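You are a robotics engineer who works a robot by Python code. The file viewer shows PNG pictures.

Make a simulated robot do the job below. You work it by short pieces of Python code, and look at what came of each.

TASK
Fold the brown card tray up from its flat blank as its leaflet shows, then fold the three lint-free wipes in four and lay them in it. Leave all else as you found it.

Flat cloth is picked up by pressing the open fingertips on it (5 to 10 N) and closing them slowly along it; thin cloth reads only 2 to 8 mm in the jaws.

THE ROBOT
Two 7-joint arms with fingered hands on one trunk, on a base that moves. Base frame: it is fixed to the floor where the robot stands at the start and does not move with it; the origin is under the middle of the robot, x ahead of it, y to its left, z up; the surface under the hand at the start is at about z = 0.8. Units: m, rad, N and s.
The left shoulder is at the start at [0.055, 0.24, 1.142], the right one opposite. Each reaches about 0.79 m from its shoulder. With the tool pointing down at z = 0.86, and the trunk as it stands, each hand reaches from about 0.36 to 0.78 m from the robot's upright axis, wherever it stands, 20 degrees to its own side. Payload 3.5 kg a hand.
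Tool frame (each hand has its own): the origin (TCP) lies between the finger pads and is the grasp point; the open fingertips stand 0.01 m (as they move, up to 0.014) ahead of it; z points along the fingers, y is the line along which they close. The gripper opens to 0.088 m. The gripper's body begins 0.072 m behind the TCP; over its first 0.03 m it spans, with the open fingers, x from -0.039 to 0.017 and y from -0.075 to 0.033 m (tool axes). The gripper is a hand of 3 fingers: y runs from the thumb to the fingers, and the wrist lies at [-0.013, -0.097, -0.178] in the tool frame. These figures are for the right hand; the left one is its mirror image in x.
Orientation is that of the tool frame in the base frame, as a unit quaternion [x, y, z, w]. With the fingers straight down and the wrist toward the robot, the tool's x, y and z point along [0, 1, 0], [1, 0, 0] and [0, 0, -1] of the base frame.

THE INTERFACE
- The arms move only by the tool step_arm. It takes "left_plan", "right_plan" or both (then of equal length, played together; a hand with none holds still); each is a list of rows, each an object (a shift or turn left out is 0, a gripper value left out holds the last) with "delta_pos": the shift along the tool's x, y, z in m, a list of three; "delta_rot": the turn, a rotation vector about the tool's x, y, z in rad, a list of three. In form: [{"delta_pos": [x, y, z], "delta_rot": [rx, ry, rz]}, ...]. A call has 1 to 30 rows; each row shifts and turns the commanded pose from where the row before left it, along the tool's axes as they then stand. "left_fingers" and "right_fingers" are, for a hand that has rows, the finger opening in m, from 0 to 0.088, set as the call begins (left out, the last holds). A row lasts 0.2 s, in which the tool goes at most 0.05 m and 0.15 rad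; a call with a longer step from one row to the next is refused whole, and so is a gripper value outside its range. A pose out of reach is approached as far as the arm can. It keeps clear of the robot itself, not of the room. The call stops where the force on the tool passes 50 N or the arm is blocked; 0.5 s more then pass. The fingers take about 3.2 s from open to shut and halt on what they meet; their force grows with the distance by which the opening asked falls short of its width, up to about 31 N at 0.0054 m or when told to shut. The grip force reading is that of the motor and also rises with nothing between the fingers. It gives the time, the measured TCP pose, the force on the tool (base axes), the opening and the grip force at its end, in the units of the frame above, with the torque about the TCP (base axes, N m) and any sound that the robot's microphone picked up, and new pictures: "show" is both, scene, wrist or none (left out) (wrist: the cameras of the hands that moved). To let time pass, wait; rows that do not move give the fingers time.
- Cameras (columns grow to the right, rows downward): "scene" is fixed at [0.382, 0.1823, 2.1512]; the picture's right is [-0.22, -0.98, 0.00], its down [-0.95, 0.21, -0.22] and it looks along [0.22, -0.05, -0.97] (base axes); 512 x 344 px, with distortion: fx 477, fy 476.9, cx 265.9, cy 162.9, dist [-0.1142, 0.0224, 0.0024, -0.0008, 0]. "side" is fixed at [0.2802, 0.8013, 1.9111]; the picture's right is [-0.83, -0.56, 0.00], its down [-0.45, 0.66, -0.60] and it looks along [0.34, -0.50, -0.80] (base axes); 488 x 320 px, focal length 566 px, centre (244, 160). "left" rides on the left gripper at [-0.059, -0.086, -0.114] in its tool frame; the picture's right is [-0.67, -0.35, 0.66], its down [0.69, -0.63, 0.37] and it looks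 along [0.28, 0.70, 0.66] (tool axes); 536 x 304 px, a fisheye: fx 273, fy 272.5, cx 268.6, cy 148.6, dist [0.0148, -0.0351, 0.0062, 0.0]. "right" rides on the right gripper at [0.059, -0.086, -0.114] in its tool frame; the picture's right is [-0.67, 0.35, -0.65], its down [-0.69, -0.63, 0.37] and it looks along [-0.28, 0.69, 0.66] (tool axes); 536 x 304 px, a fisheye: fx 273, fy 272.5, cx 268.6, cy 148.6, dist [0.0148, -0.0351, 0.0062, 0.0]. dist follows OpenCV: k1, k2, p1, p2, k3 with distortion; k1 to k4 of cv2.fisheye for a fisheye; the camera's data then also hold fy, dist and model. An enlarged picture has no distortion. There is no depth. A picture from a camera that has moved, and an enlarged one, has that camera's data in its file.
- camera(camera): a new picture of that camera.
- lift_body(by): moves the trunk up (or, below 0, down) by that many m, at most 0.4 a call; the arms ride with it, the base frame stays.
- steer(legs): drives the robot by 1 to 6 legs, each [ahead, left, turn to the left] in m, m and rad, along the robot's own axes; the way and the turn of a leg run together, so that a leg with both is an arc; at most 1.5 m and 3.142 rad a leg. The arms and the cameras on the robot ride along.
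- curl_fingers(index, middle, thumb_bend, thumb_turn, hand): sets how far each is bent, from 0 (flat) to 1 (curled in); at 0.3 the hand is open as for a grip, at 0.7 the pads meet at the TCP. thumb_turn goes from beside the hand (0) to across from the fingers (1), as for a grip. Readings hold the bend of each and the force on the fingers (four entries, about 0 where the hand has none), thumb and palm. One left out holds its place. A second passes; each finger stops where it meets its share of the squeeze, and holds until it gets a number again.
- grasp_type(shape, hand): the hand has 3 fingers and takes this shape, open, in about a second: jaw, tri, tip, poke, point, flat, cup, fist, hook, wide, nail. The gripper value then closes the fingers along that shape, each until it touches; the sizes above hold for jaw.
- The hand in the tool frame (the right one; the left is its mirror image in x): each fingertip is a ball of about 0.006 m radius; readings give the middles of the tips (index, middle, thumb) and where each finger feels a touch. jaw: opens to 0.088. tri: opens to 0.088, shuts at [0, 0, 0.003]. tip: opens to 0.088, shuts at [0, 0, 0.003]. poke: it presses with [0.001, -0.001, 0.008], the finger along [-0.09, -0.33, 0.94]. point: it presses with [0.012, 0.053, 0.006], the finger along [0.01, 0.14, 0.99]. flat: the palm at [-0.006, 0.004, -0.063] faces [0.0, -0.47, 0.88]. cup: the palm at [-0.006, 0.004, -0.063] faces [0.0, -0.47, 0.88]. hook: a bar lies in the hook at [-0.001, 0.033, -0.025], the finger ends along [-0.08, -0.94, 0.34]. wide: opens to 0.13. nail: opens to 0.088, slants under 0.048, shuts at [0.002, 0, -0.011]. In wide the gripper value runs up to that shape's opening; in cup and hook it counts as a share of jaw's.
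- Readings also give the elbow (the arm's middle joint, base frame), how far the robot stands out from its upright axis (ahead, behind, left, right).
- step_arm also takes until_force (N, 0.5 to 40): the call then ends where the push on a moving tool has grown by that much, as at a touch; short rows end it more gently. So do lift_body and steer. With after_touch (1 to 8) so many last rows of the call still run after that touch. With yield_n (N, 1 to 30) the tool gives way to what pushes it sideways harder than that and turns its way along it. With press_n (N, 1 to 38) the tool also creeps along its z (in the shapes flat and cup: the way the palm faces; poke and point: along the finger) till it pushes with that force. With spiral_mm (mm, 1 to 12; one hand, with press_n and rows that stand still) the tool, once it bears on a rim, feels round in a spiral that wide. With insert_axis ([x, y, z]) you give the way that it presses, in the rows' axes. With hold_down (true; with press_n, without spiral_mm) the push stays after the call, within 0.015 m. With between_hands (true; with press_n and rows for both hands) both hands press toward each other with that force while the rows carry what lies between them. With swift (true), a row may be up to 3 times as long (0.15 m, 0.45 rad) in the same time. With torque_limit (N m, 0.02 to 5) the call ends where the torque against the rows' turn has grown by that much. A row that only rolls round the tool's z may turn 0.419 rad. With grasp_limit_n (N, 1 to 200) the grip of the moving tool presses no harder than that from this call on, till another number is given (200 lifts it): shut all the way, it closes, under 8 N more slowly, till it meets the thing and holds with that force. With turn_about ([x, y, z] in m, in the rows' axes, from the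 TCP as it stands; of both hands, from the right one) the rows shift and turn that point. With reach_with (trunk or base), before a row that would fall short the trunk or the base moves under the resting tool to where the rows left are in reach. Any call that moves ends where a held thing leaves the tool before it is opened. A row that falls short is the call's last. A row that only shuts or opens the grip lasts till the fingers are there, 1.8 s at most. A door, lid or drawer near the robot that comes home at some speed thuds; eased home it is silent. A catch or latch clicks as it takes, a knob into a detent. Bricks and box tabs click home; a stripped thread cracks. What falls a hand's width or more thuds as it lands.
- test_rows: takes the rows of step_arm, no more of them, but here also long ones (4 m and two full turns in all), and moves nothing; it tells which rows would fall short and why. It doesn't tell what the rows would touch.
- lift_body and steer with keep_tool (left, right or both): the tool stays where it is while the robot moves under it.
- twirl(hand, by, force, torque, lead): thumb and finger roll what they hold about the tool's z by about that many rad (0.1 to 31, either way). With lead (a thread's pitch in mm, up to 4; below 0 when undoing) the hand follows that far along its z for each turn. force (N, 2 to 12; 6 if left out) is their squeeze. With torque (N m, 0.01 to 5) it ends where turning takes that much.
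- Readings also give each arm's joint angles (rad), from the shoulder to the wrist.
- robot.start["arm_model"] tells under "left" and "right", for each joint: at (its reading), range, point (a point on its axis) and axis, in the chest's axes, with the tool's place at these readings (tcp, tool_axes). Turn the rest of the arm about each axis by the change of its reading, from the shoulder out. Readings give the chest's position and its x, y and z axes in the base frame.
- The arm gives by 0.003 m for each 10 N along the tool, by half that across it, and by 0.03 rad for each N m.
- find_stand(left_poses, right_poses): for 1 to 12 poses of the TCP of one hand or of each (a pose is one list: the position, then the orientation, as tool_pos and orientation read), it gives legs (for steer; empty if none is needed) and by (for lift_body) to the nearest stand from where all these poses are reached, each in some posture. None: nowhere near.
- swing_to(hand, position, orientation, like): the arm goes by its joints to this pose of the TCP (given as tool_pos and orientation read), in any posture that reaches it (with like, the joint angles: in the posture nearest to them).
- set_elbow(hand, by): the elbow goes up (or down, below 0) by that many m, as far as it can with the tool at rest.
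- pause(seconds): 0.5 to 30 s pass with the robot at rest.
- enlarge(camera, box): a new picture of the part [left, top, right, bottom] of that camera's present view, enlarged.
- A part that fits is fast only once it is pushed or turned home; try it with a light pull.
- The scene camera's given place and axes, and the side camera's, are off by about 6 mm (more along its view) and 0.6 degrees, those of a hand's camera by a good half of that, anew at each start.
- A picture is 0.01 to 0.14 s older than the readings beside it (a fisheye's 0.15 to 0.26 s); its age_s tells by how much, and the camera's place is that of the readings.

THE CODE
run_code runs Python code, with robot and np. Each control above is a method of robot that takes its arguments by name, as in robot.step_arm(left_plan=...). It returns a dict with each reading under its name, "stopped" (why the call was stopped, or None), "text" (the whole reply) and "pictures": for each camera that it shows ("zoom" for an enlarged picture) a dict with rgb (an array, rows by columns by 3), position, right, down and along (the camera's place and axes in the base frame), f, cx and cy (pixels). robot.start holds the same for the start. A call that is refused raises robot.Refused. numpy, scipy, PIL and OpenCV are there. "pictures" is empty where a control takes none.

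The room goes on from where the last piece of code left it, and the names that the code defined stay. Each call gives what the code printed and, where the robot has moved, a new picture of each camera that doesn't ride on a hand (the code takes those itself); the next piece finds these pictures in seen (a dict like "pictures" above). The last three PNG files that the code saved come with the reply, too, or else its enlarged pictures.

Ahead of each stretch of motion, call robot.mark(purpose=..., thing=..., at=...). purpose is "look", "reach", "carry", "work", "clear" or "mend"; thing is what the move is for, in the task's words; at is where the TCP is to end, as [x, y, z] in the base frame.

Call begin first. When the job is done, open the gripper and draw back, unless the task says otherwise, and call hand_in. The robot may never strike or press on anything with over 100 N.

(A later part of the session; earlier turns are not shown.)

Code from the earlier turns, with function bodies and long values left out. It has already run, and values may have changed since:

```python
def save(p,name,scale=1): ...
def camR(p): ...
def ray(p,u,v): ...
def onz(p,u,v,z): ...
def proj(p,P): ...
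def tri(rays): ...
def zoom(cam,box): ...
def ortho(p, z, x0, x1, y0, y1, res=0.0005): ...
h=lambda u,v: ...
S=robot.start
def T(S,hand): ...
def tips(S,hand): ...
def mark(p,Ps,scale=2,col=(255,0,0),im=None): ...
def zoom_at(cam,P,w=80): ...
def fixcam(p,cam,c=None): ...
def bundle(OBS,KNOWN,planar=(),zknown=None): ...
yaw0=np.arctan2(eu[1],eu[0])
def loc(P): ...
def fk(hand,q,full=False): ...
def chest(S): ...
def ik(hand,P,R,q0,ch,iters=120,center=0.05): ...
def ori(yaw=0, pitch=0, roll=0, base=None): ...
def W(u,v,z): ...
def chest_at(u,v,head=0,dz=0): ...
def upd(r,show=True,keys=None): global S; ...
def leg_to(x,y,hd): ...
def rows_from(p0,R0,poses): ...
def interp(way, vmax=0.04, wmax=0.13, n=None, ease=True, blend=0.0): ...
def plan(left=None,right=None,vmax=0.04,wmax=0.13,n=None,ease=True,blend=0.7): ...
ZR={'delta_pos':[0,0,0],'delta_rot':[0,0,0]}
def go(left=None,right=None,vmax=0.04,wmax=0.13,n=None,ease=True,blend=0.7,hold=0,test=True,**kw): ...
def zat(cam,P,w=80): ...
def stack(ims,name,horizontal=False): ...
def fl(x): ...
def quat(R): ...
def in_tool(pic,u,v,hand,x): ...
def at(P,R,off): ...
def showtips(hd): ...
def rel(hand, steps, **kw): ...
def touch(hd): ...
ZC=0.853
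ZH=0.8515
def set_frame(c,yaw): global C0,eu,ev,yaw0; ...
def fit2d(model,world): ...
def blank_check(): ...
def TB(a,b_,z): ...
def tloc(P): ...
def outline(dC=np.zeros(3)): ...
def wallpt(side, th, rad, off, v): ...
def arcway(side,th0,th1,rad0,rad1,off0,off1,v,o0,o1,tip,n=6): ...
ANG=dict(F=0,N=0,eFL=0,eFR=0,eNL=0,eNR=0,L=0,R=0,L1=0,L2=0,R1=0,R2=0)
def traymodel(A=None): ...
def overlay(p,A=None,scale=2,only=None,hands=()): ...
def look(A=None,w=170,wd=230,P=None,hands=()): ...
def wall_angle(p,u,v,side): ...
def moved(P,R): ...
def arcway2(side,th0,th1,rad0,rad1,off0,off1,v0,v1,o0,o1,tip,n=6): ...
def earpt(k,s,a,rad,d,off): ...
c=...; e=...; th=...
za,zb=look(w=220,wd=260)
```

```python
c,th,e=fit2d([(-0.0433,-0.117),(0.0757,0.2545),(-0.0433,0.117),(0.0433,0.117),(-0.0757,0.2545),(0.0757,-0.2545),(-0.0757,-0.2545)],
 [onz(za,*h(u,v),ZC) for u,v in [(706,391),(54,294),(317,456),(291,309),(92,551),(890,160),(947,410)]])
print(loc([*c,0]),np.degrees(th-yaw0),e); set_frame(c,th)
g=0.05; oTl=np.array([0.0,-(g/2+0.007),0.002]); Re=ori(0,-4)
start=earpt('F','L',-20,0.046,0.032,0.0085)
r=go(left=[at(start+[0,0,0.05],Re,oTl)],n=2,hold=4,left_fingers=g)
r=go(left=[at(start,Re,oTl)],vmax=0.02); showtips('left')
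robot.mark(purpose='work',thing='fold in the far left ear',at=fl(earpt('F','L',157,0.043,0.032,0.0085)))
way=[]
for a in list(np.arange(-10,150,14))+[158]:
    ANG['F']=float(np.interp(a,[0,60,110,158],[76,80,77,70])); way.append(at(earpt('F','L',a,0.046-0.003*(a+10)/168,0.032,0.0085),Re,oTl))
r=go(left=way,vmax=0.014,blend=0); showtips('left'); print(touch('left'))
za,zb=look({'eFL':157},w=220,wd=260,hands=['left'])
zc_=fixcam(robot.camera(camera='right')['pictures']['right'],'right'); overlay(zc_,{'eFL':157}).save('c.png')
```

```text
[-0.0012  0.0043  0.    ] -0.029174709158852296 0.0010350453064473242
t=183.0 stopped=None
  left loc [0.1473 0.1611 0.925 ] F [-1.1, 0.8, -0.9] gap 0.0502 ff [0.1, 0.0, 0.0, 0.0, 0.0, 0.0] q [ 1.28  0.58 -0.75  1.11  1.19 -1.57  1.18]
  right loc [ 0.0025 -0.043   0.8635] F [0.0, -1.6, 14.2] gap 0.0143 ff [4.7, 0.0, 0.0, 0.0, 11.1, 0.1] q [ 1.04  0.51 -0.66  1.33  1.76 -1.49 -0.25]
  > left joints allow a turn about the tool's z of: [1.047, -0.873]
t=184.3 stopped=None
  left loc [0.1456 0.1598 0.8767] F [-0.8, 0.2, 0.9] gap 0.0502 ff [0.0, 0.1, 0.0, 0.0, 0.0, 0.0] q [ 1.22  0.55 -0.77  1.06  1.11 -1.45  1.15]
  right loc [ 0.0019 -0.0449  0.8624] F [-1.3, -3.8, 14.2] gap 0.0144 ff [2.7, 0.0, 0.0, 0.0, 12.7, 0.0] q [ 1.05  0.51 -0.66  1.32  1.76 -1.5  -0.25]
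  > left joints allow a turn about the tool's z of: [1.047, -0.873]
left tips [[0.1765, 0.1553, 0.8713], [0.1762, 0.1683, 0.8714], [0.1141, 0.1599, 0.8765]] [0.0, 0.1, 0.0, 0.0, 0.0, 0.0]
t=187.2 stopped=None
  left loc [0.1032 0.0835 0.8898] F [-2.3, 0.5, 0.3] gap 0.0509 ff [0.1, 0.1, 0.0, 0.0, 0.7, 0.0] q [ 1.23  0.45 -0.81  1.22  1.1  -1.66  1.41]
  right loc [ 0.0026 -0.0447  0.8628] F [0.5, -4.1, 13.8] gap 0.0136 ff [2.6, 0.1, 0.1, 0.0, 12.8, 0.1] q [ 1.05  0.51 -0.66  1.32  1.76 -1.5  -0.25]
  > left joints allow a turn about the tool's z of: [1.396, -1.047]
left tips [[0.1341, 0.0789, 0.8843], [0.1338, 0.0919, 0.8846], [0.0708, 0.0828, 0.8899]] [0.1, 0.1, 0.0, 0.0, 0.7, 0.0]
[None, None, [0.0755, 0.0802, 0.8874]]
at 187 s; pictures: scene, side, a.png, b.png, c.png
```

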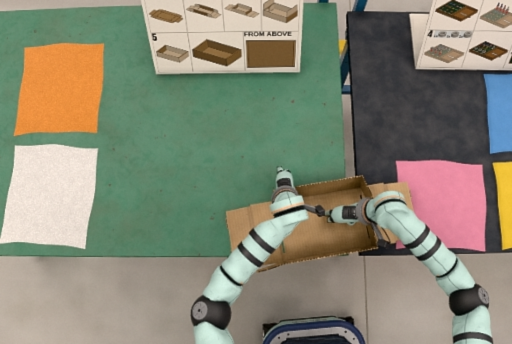

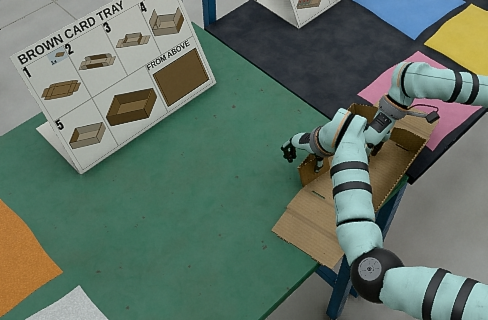

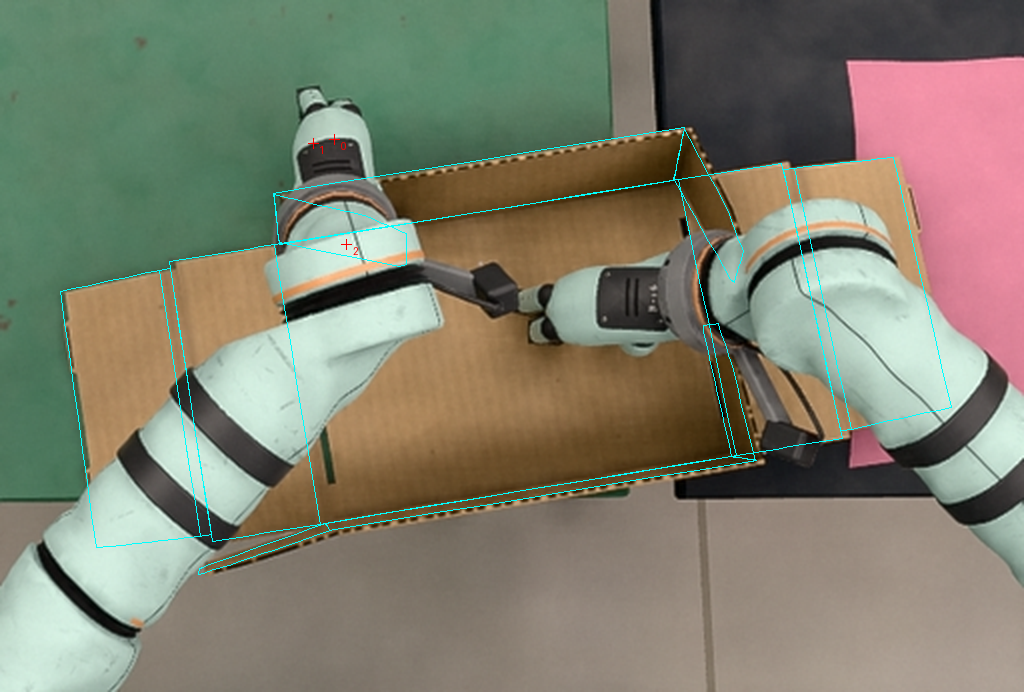

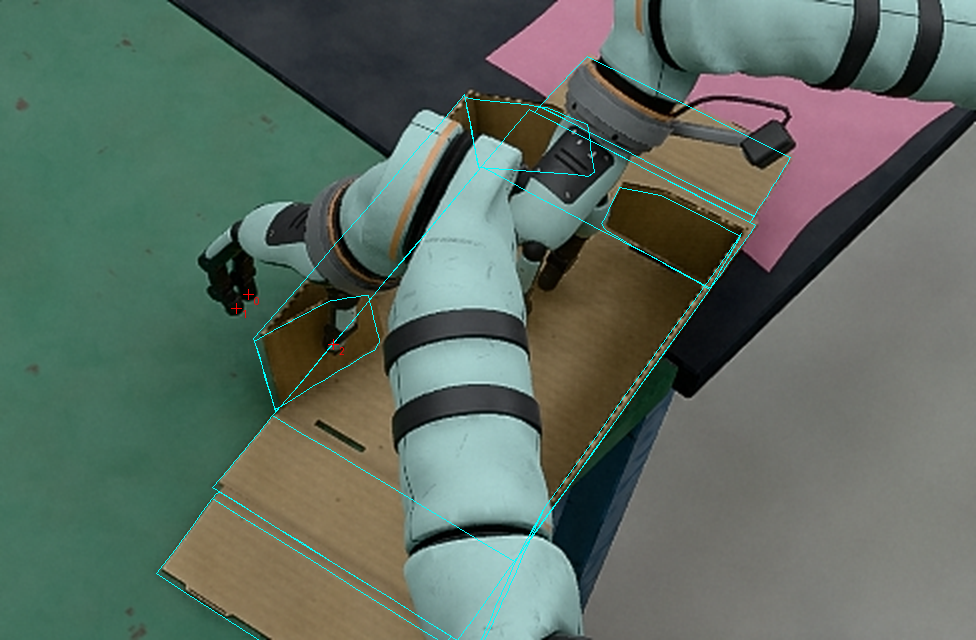

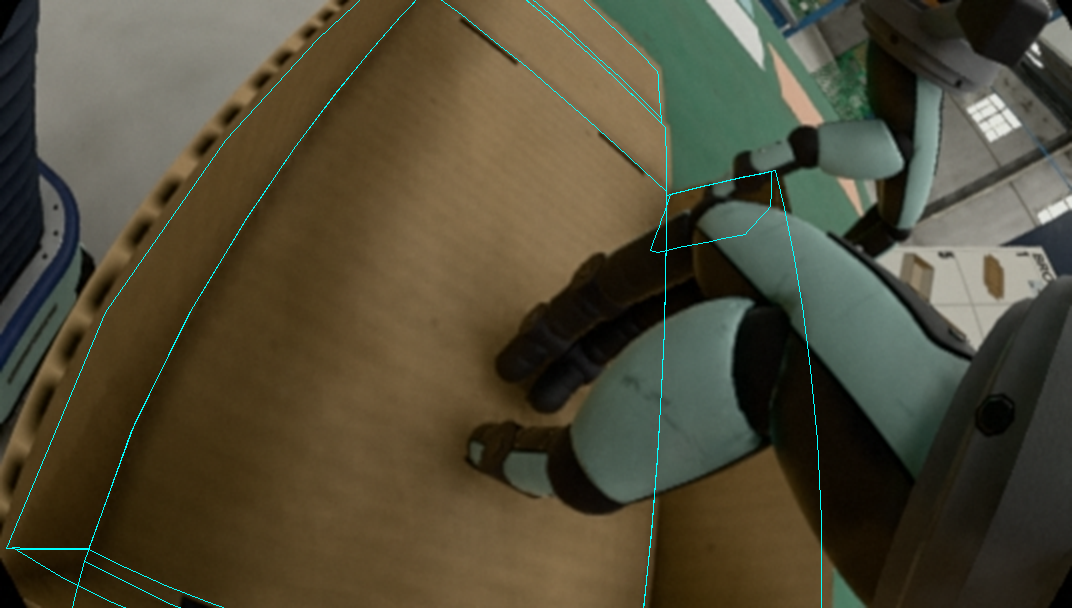

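```python
robot.mark(purpose='work',thing='set the far long wall upright',at=fl(W(0.058,0.104,0.888)))
oIl=np.array([-0.0043,g/2+0.006,0.003]); Rn_=ori(0,4)
r=go(left=[(W(0.08,0.095,0.889),Re),(W(0.0575,0.104,0.889),ori(0,-1))],vmax=0.014,blend=0.2); showtips('left')
print(wall_angle(zat('scene',W(0,0,0.88),220),600,160,1))
robot.mark(purpose='reach',thing='near left ear of the card tray',at=fl(earpt('N','L',-24,0.04,0.032,0.0075)))
start=earpt('N','L',-27,0.04,0.032,0.0075)
r=go(left=[(W(0.066,0.112,0.890),Re),(W(0.07,0.145,0.90),Re),(W(0.05,0.165,0.932),Re),at(start+[0,0,0.048],Rn_,oIl)],vmax=0.028,blend=0.3); showtips('left')
za,zb=look({'eFL':87,'F':82},w=220,wd=260)
```

```text
t=188.9 stopped=None
  left loc [0.0576 0.1039 0.8882] F [2.1, -0.5, 1.8] gap 0.0508 ff [0.8, 0.6, 0.0, 0.1, 0.1, 0.1] q [ 1.1   0.57 -0.8   1.56  1.09 -1.78  1.58]
  right loc [ 0.0025 -0.0442  0.8625] F [0.0, -3.1, 12.9] gap 0.0155 ff [6.3, 0.0, 0.0, 0.0, 8.8, 0.0] q [ 1.05  0.51 -0.66  1.32  1.76 -1.5  -0.25]
  > left joints allow a turn about the tool's z of: [2.094, -1.571]
left tips [[0.0896, 0.099, 0.8846], [0.0895, 0.1136, 0.885], [0.0275, 0.1052, 0.887]] [0.8, 0.6, 0.0, 0.1, 0.1, 0.1]
[[0.0, 81.0]]
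t=191.8 stopped=None
  left loc [-0.1411  0.1582  0.9298] F [-0.3, -1.2, 0.2] gap 0.0499 ff [0.1, 0.0, 0.0, 0.0, 0.0, 0.0] q [ 0.96  0.91 -0.92  2.5   1.43 -2.38  2.41]
  right loc [ 0.0029 -0.0436  0.8627] F [1.3, -3.5, 13.5] gap 0.0152 ff [5.5, 0.0, 0.0, 0.0, 9.6, 0.0] q [ 1.05  0.5  -0.66  1.31  1.76 -1.5  -0.26]
  > left joints allow a turn about the tool's z of: [5.934, 0.0]
left tips [[-0.1105, 0.1532, 0.9288], [-0.11, 0.1669, 0.9289], [-0.171, 0.1596, 0.9257]] [0.1, 0.0, 0.0, 0.0, 0.0, 0.0]
at 192 s; pictures: scene, side, a.png, b.png
```

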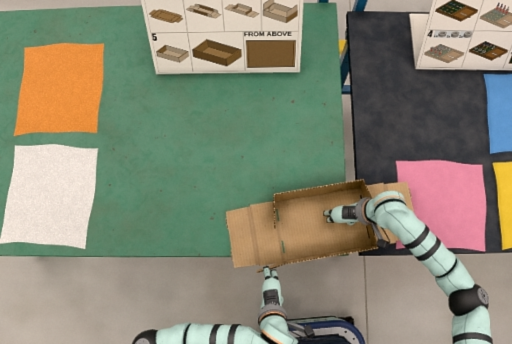

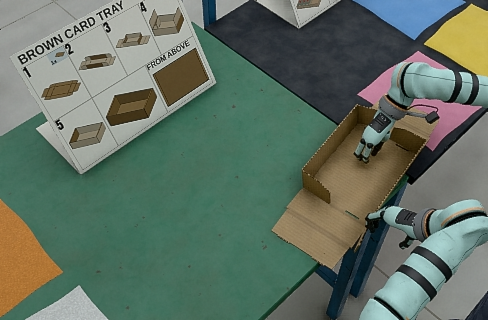

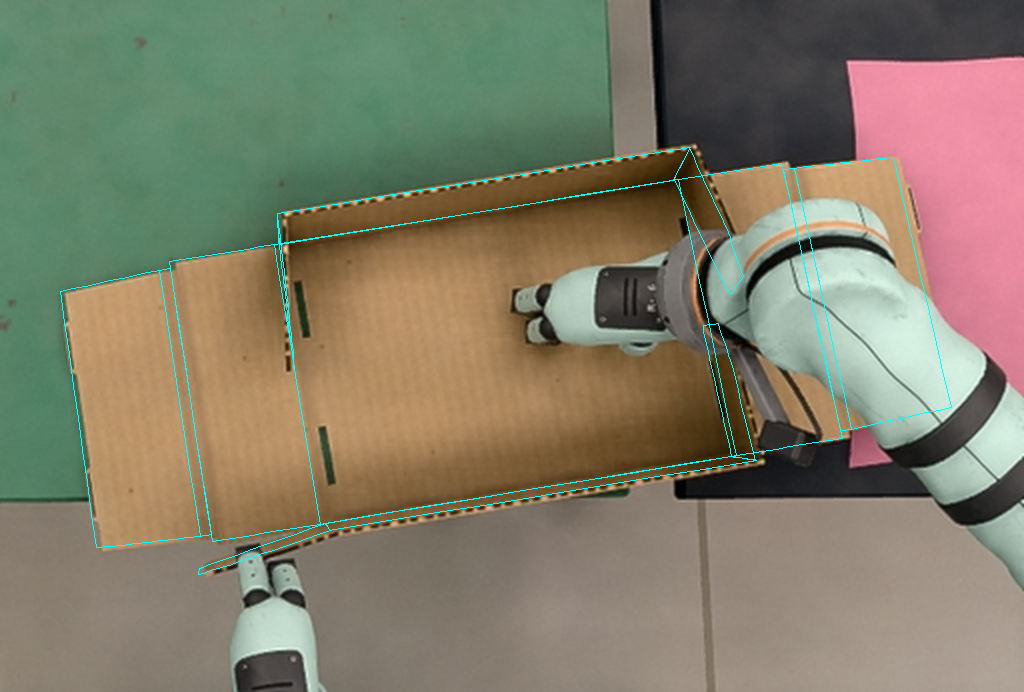

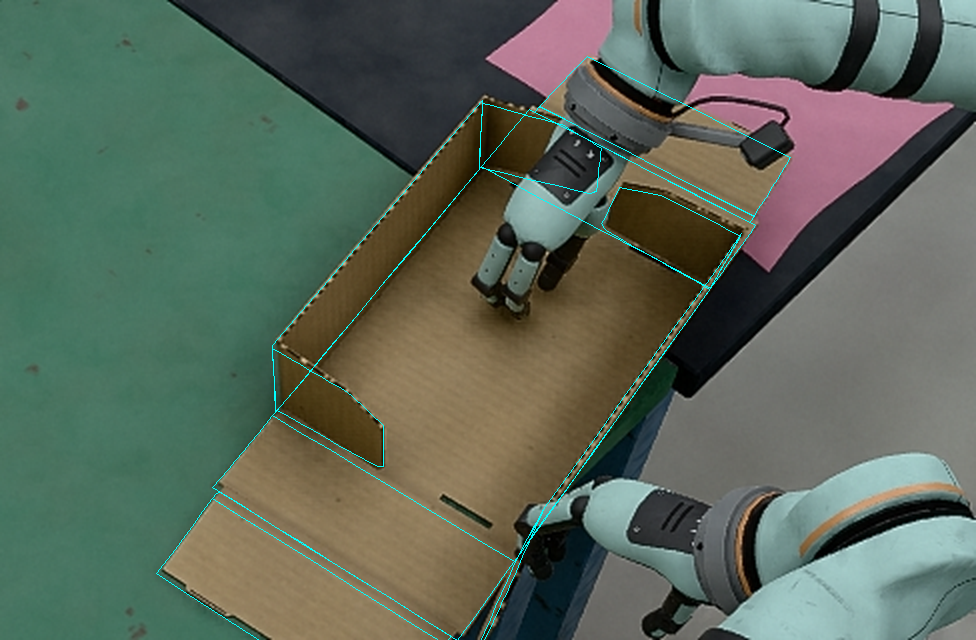

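```python
c,th,e=fit2d([(-0.0433,0.117),(0.0433,0.117),(-0.0757,0.2545),(0.0757,0.2545),(0.0757,-0.2545)],
 [onz(za,*h(u,v),ZC) for u,v in [(327,455),(302,309),(101,550),(65,293),(900,158)]])
print(loc([*c,0]),np.degrees(th-yaw0),e); set_frame(c,th)
ANG.update(F=81,eFL=87,N=84)
start=earpt('N','L',-27,0.04,0.032,0.0075)
r=go(left=[at(start+[0,0,0.035],Rn_,oIl),at(start,Rn_,oIl)],vmax=0.02); showtips('left')
robot.mark(purpose='work',thing='fold in the near left ear',at=fl(earpt('N','L',157,0.04,0.032,0.0075)))
way=[]
for a in list(np.arange(-12,150,14))+[158]:
    ANG['N']=float(np.interp(a,[0,60,110,158],[84,85,81,73])); way.append(at(earpt('N','L',a,0.041,0.032,0.0075),Rn_,oIl))
r=go(left=way,vmax=0.014,blend=0); showtips('left'); print(touch('left'))
za,zb=look({'eNL':157},w=220,wd=260,hands=['left'])
zc_=fixcam(robot.camera(camera='right')['pictures']['right'],'right'); overlay(zc_,{'eNL':157}).save('c.png')
```

```text
[-0.0013 -0.0034  0.    ] 0.042786551303354736 0.0006182618719187682
t=193.1 stopped=None
  left loc [-0.1426  0.1563  0.8814] F [-0.6, 0.2, 1.0] gap 0.0499 ff [0.0, 0.3, 0.0, 0.1, 0.0, 0.1] q [ 0.85  0.86 -1.    2.44  1.16 -2.26  2.3 ]
  right loc [ 0.0035 -0.0401  0.8629] F [-0.3, -3.1, 13.6] gap 0.0139 ff [5.3, 0.2, 0.1, 0.1, 9.7, 0.0] q [ 1.05  0.5  -0.66  1.31  1.76 -1.5  -0.26]
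  > left joints allow a turn about the tool's z of: [5.76, -0.175]
left tips [[-0.112, 0.1514, 0.8803], [-0.1116, 0.1651, 0.8805], [-0.1725, 0.1576, 0.8773]] [0.0, 0.3, 0.0, 0.1, 0.0, 0.1]
t=195.8 stopped=None
  left loc [-0.102   0.0893  0.8895] F [1.5, 1.0, -0.6] gap 0.0502 ff [0.6, 0.0, 0.0, 0.0, 0.0, 0.1] q [ 1.    0.64 -1.01  2.2   1.23 -2.31  2.3 ]
  right loc [ 0.0038 -0.0407  0.8625] F [0.5, -3.1, 13.9] gap 0.0148 ff [2.5, 0.0, 0.0, 0.0, 12.2, 0.0] q [ 1.05  0.5  -0.66  1.31  1.76 -1.5  -0.25]
  > left joints allow a turn about the tool's z of: [5.76, -0.175]
left tips [[-0.0699, 0.084, 0.8882], [-0.071, 0.0981, 0.8883], [-0.1319, 0.0907, 0.8857]] [0.6, 0.0, 0.0, 0.0, 0.0, 0.1]
[[-0.0747, 0.0826, 0.8874], None, None]
at 196 s; pictures: scene, side, a.png, b.png, c.png
```

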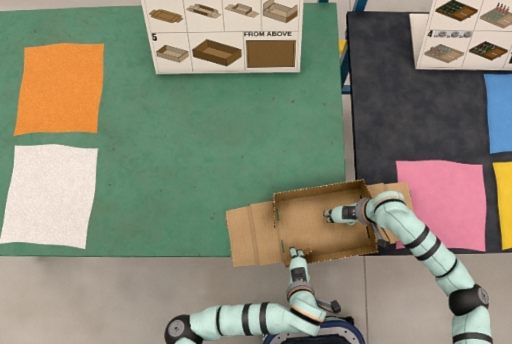

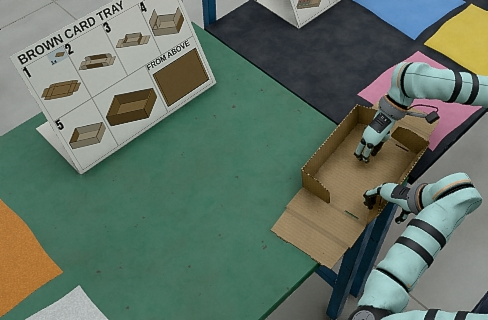

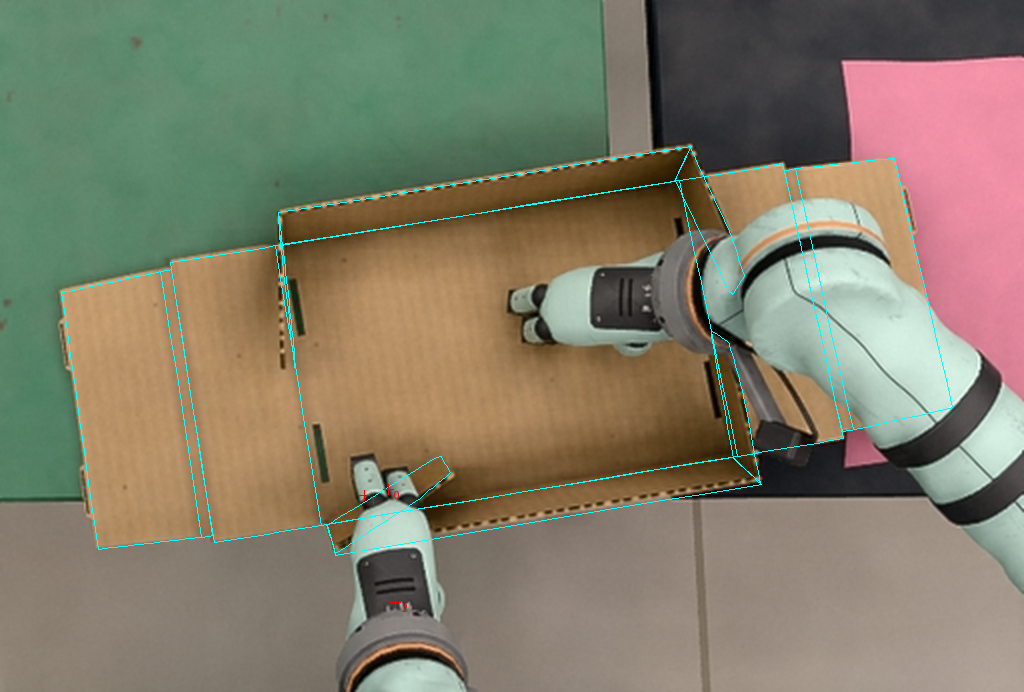

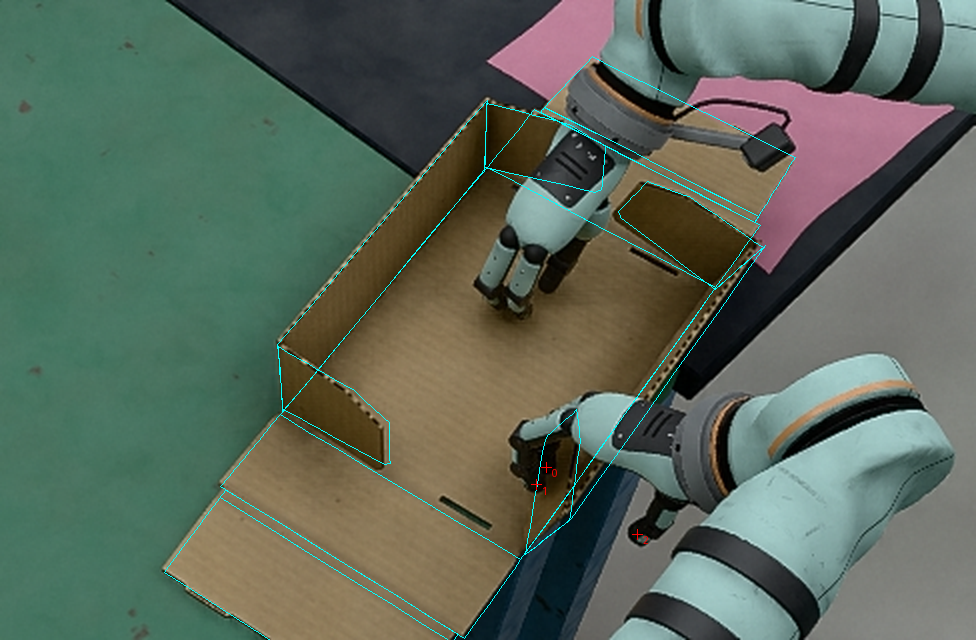

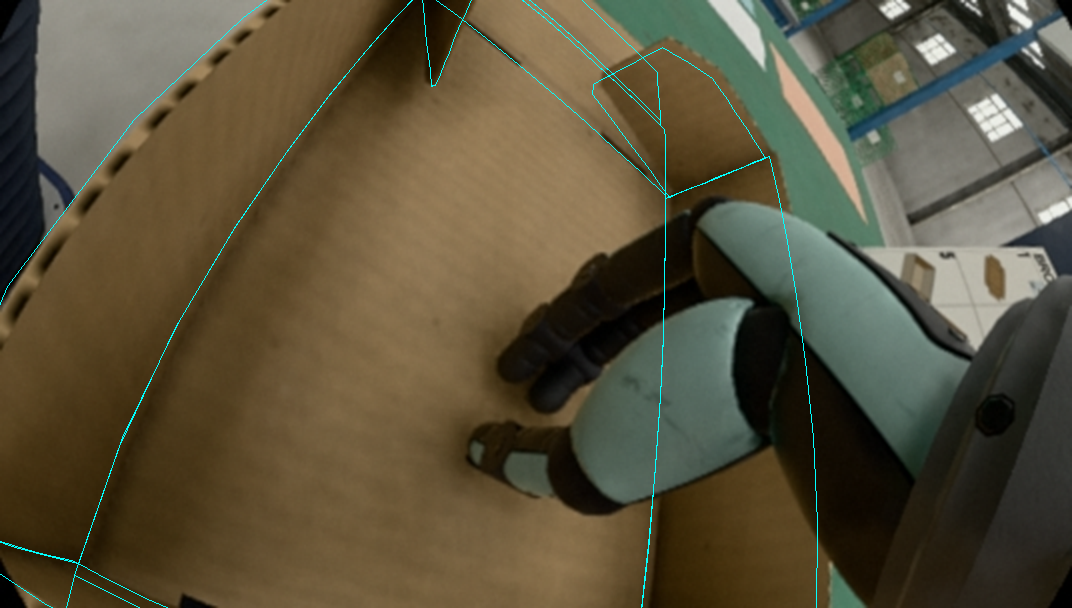

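```python
robot.mark(purpose='work',thing='set the near long wall upright',at=fl(W(-0.06,0.104,0.888)))
r=go(left=[(W(-0.082,0.096,0.889),Rn_),(W(-0.0595,0.105,0.889),ori(0,1))],vmax=0.014,blend=0.2); showtips('left')
print([ (v,[round(u,3) for u in np.arange(-0.09,0.0,0.001) if abs(tloc(W(u,v,0))[0])<0.0005]) for v in (0.24,0.27,0.30)])
ch=chest(S); q=S['left_joint angles']; oTl=np.array([0.0,-0.031,0.002])
def endpt(s,A,rad,off,u=0.0,seg=0):
    # point at rad along segment seg (0 outer wall and its straight extension, 1 strip and extension, 2 inner wall), off outside the mid-plane
    sv={'L':1,'R':-1}[s]; o=np.array([0.1235,0.]); t=0
    for i,L in enumerate((0.0635,0.0065,0.0605)):
        t+=np.radians(A[i]); d=np.array([np.cos(t),np.sin(t)])
        if i==seg: x=o+rad*d+off*np.array([np.sin(t),-np.cos(t)]); return W(u,sv*x[0],ZH+x[1])
        o=o+L*d
for n,P,R in [('a',W(-0.063,0.275,0.88),ori(-80,38)),('b',W(-0.063,0.25,0.838),ori(-80,38)),('c',endpt('L',(45,0,0),0.12,0.009,-0.04),ori(-80,30)),('d',endpt('L',(95,0,0),0.118,0.009,-0.02),ori(-80,15))]:
    q,e,mg,el=ik('left',*at(P,R,oTl),q,ch); print(n,q.round(2),'err %.4f margin %.2f'%(e,mg),tloc(el).round(2))
robot.mark(purpose='reach',thing='left end wall of the card tray',at=fl(at(W(-0.063,0.25,0.838),ori(-80,38),oTl)[0]))
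r=go(left=[(W(-0.068,0.113,0.890),Rn_),(W(-0.072,0.148,0.90),Rn_),(W(-0.075,0.175,0.93),ori(-15,8)),at(W(-0.066,0.28,0.885),ori(-80,38),oTl)],vmax=0.028,blend=0.4); showtips('left'); print(tloc(S['left_elbow']))
ANG.update(N=84,eNL=87)
za,zb=look(w=220,wd=260,hands=['left'])
overlay(fixcam(robot.camera(camera='left')['pictures']['left'],'left')).save('c.png')
```

```text
t=197.2 stopped=None
  left loc [-0.0597  0.1049  0.889 ] F [-1.4, -0.2, 0.0] gap 0.0504 ff [0.1, 0.0, 0.0, 0.0, 1.0, 0.1] q [ 1.02  0.7  -0.95  2.07  1.2  -2.1   2.07]
  right loc [ 0.0039 -0.0405  0.8624] F [1.2, -2.5, 13.4] gap 0.016 ff [3.4, 0.0, 0.1, 0.1, 10.9, 0.0] q [ 1.05  0.5  -0.66  1.32  1.76 -1.5  -0.25]
  > left joints allow a turn about the tool's z of: [5.585, -0.524]
left tips [[-0.0281, 0.1002, 0.886], [-0.0287, 0.1136, 0.8863], [-0.0927, 0.1053, 0.8865]] [0.1, 0.0, 0.0, 0.0, 1.0, 0.1]
[(0.24, [np.float64(-0.047)]), (0.27, [np.float64(-0.042)]), (0.3, [np.float64(-0.038)])]
a [ 1.15  1.42 -1.55  1.63 -0.04  0.97  0.71] err 0.0000 margin 0.88 [-0.29  0.55  1.15]
b [ 0.98  1.29 -1.4   1.58 -0.11  0.9   0.74] err 0.0000 margin 0.93 [-0.28  0.54  1.1 ]
c [ 1.28  1.36 -1.43  1.73 -0.34  0.7   1.28] err 0.0000 margin 0.78 [-0.26  0.54  1.16]
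d [ 1.76  1.1  -1.74  1.69 -0.69  0.55  1.96] err 0.0000 margin 0.82 [-0.19  0.47  1.22]
t=202.0 stopped=None
  left loc [-0.0615  0.2571  0.9055] F [0.9, 0.5, 0.5] gap 0.0502 ff [0.1, 0.0, 0.0, 0.0, 0.0, 0.1] q [ 1.09  1.45 -1.47  1.67 -0.07  0.95  0.75]
  right loc [ 0.0047 -0.0389  0.8629] F [3.3, -0.8, 14.3] gap 0.0146 ff [8.4, 0.1, 0.0, 0.0, 6.4, 0.1] q [ 1.04  0.5  -0.66  1.31  1.76 -1.49 -0.26]
  > left joints allow a turn about the tool's z of: [6.283, -0.873]
left tips [[-0.0612, 0.2298, 0.9223], [-0.0481, 0.2329, 0.9221], [-0.0654, 0.2811, 0.8846]] [0.1, 0.0, 0.0, 0.0, 0.0, 0.1]
[-0.2986  0.5574  1.146 ]
at 202 s; pictures: scene, side, a.png, b.png, c.png
```

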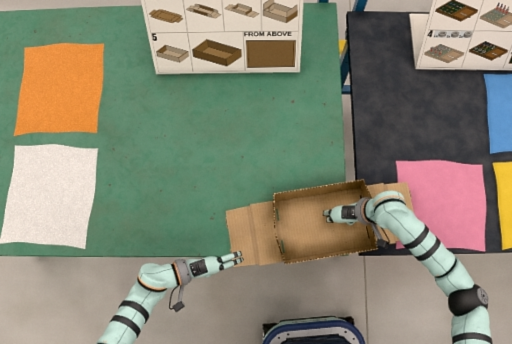

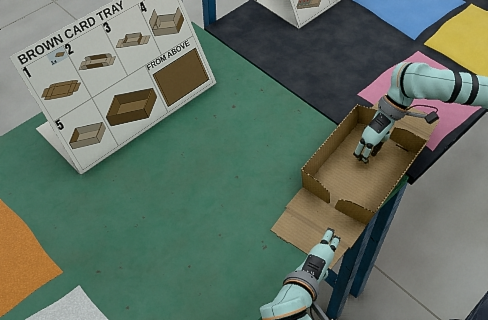

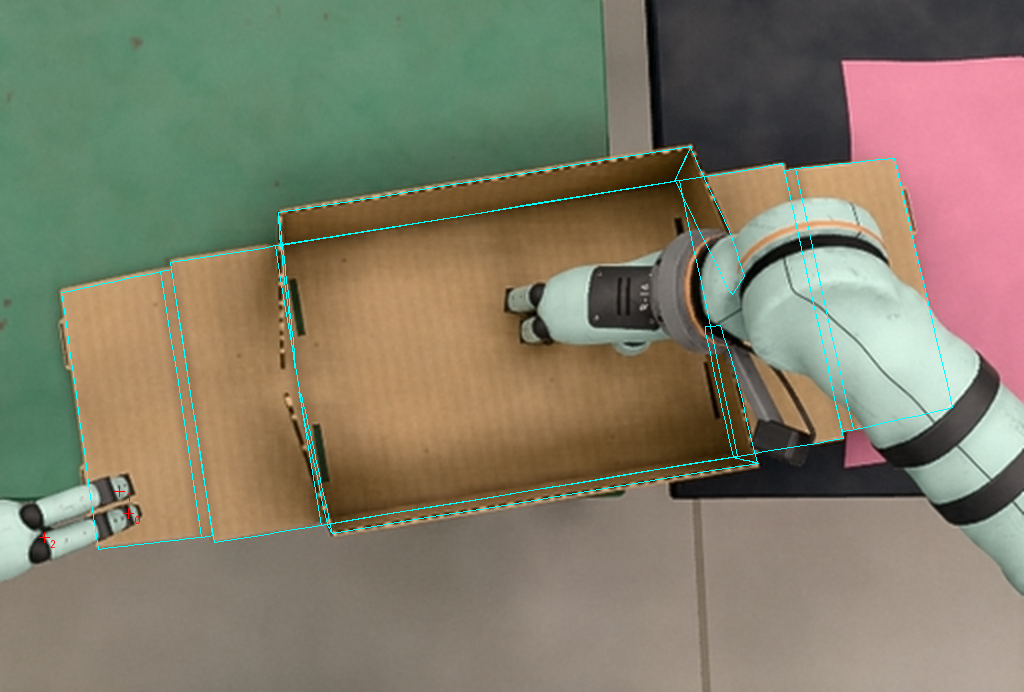

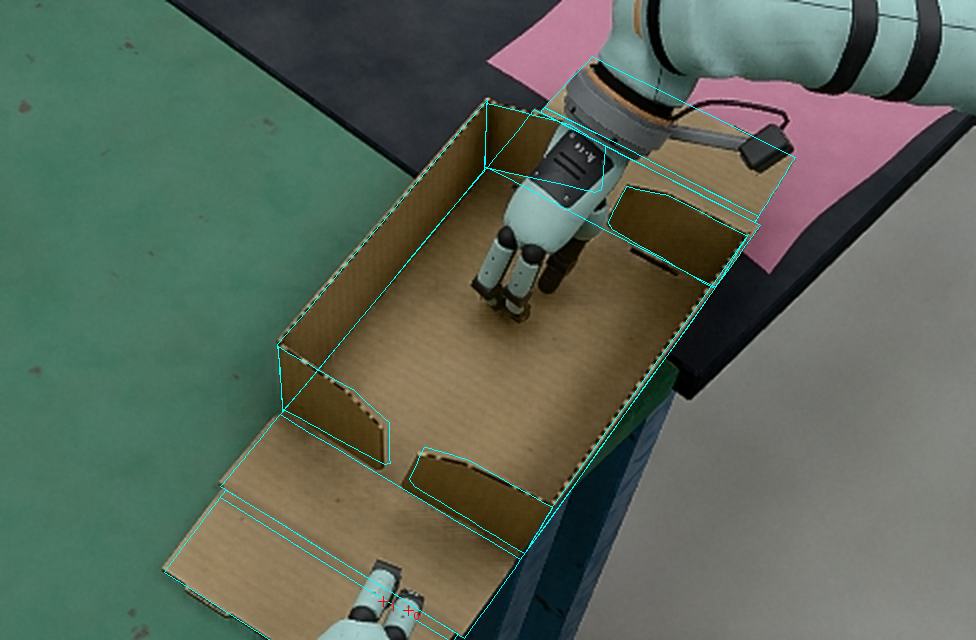

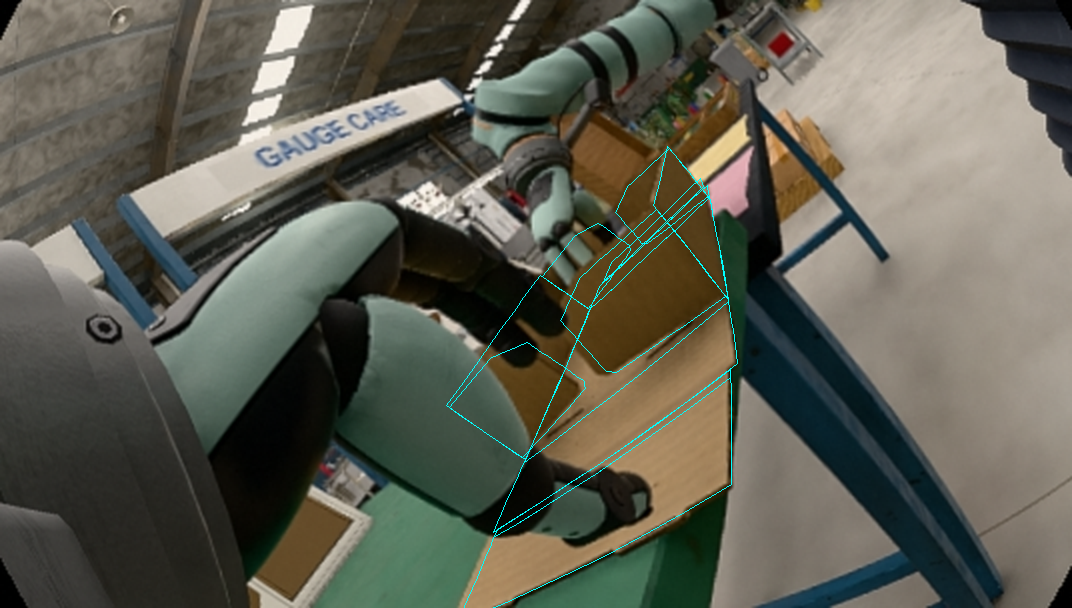

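```python
ANG.update(N=83,eNL=83,eFL=85)
save(zoom('right',[400,0,536,136]),'c.png',2)
robot.mark(purpose='work',thing='fold up the left end wall',at=fl(at(endpt('L',(94,0,0),0.118,0.009,-0.03),ori(-80,25),oTl)[0]))
Rq=ori(-80,38)
way=[at(W(-0.063,0.276,0.85),Rq,oTl),at(W(-0.063,0.271,0.838),Rq,oTl),at(W(-0.063,0.249,0.838),Rq,oTl)]
for a in (6,14,22,30): way.append(at(endpt('L',(a,0,0),0.123,0.011,-0.063),Rq,oTl))
r=go(left=way,vmax=0.016,blend=0.3); showtips('left'); print(touch('left'))
za,zb=look({'L':29},w=220,wd=260,hands=['left'])
```

```text
t=204.5 stopped=None
  left loc [-0.0596  0.2128  0.9242] F [0.0, 1.1, -0.2] gap 0.0502 ff [0.0, 0.0, 0.1, 0.0, 0.9, 0.1] q [ 1.15  1.41 -1.46  1.76 -0.06  0.8   0.87]
  right loc [ 0.0038 -0.0396  0.8632] F [-0.5, -1.7, 13.0] gap 0.0136 ff [4.2, 0.0, 0.0, 0.0, 10.1, 0.1] q [ 1.05  0.5  -0.66  1.31  1.76 -1.5  -0.26]
  > left joints allow a turn about the tool's z of: [4.538, -2.443]
left tips [[-0.0595, 0.1854, 0.9407], [-0.0464, 0.1883, 0.9406], [-0.0632, 0.237, 0.9035]] [0.0, 0.0, 0.1, 0.0, 0.9, 0.1]
[None, None, [-0.0639, 0.2394, 0.9112]]
at 204 s; pictures: scene, side, c.png, a.png, b.png
```

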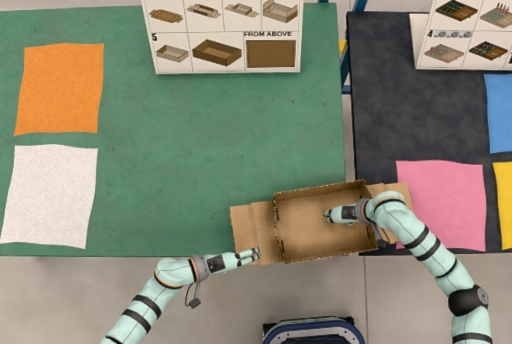

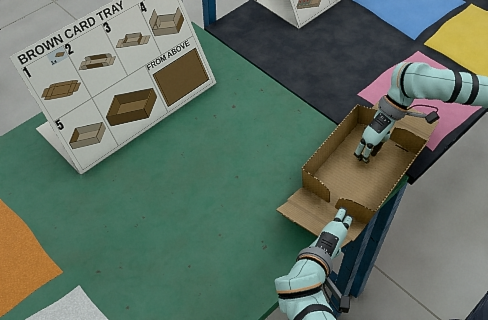

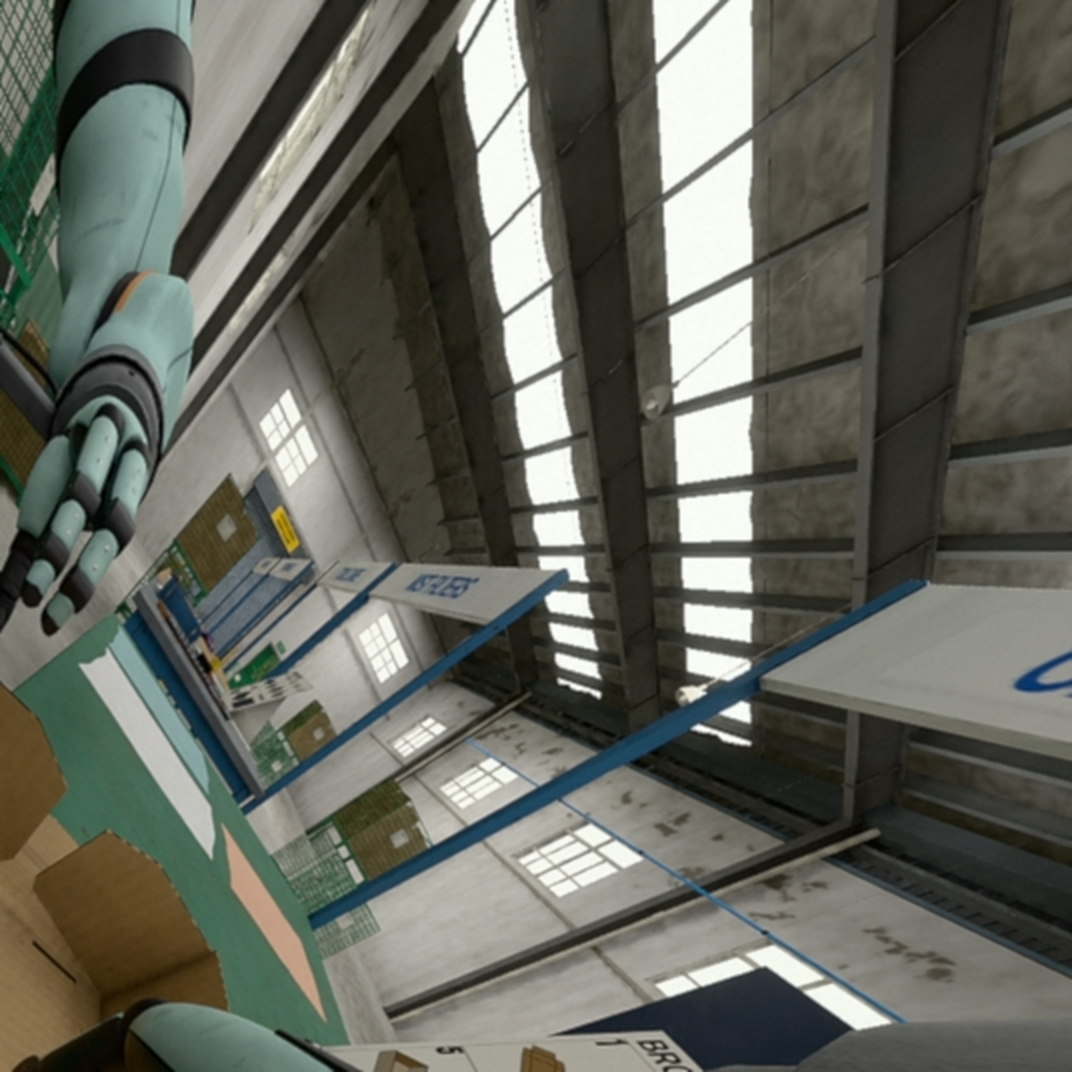

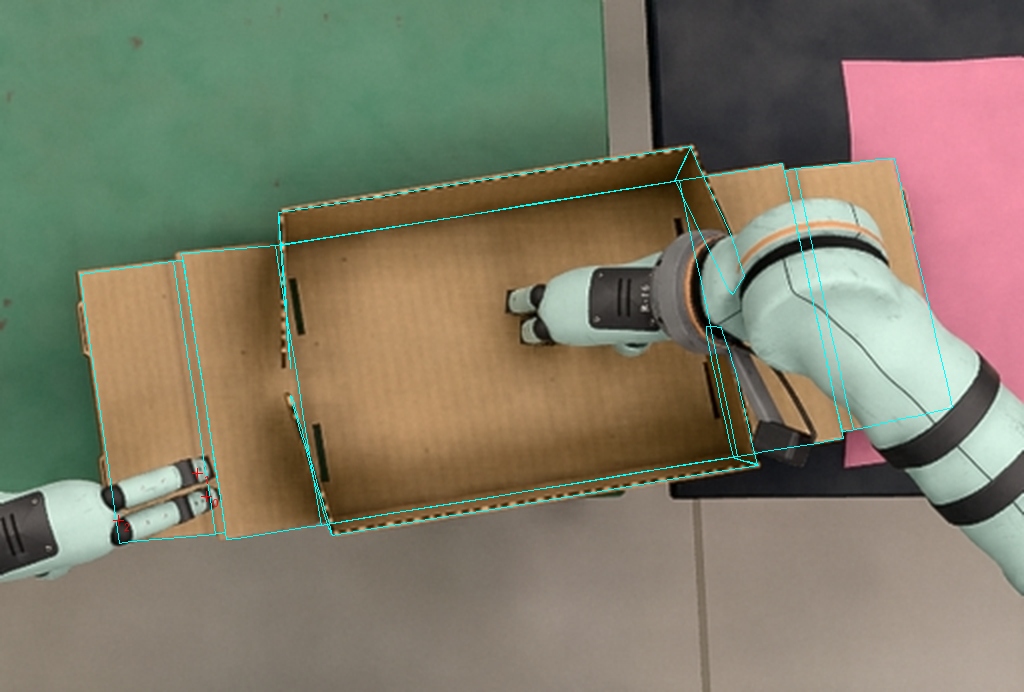

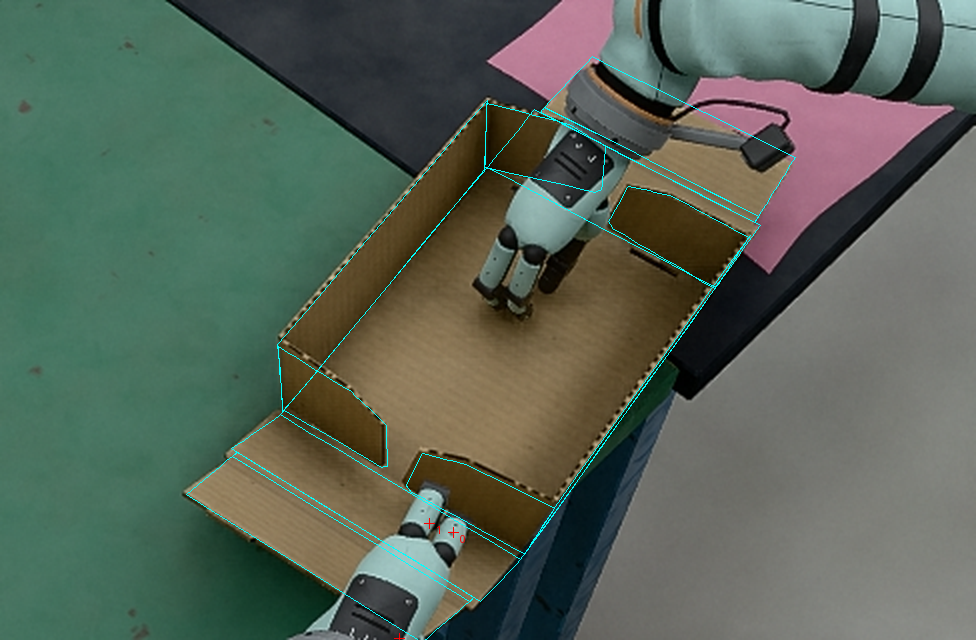

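```python
way=[]
for a in np.arange(38,96,7):
    f=(a-30)/64; way.append(at(endpt('L',(a,0,0),0.123-0.006*f,0.011-0.002*f,-0.063+0.04*f),ori(-80,38-13*f),oTl))
r=go(left=way,vmax=0.022,blend=0); showtips('left'); print(touch('left'))
za,zb=look({'L':92},w=220,wd=260,hands=['left'])
overlay(fixcam(robot.camera(camera='right')['pictures']['right'],'right'),{'L':92}).save('c.png')
```

```text
t=206.6 stopped=None
  left loc [-0.0188  0.0969  0.984 ] F [-0.5, 1.5, -0.2] gap 0.0494 ff [0.0, 0.0, 0.0, 0.0, 1.1, 0.0] q [ 1.73  1.17 -1.78  1.75 -0.2   0.47  1.49]
  right loc [ 0.0032 -0.0397  0.8627] F [0.2, -1.7, 13.5] gap 0.0133 ff [4.4, 0.0, 0.1, 0.0, 10.4, 0.1] q [ 1.05  0.51 -0.66  1.32  1.76 -1.5  -0.25]
  > left joints allow a turn about the tool's z of: [6.283, -3.142]
left tips [[-0.0182, 0.0665, 0.9942], [-0.0051, 0.0695, 0.9943], [-0.022, 0.1234, 0.9688]] [0.0, 0.0, 0.0, 0.0, 1.1, 0.0]
[None, None, [-0.0223, 0.1182, 0.9669]]
at 207 s; pictures: scene, side, a.png, b.png, c.png
```

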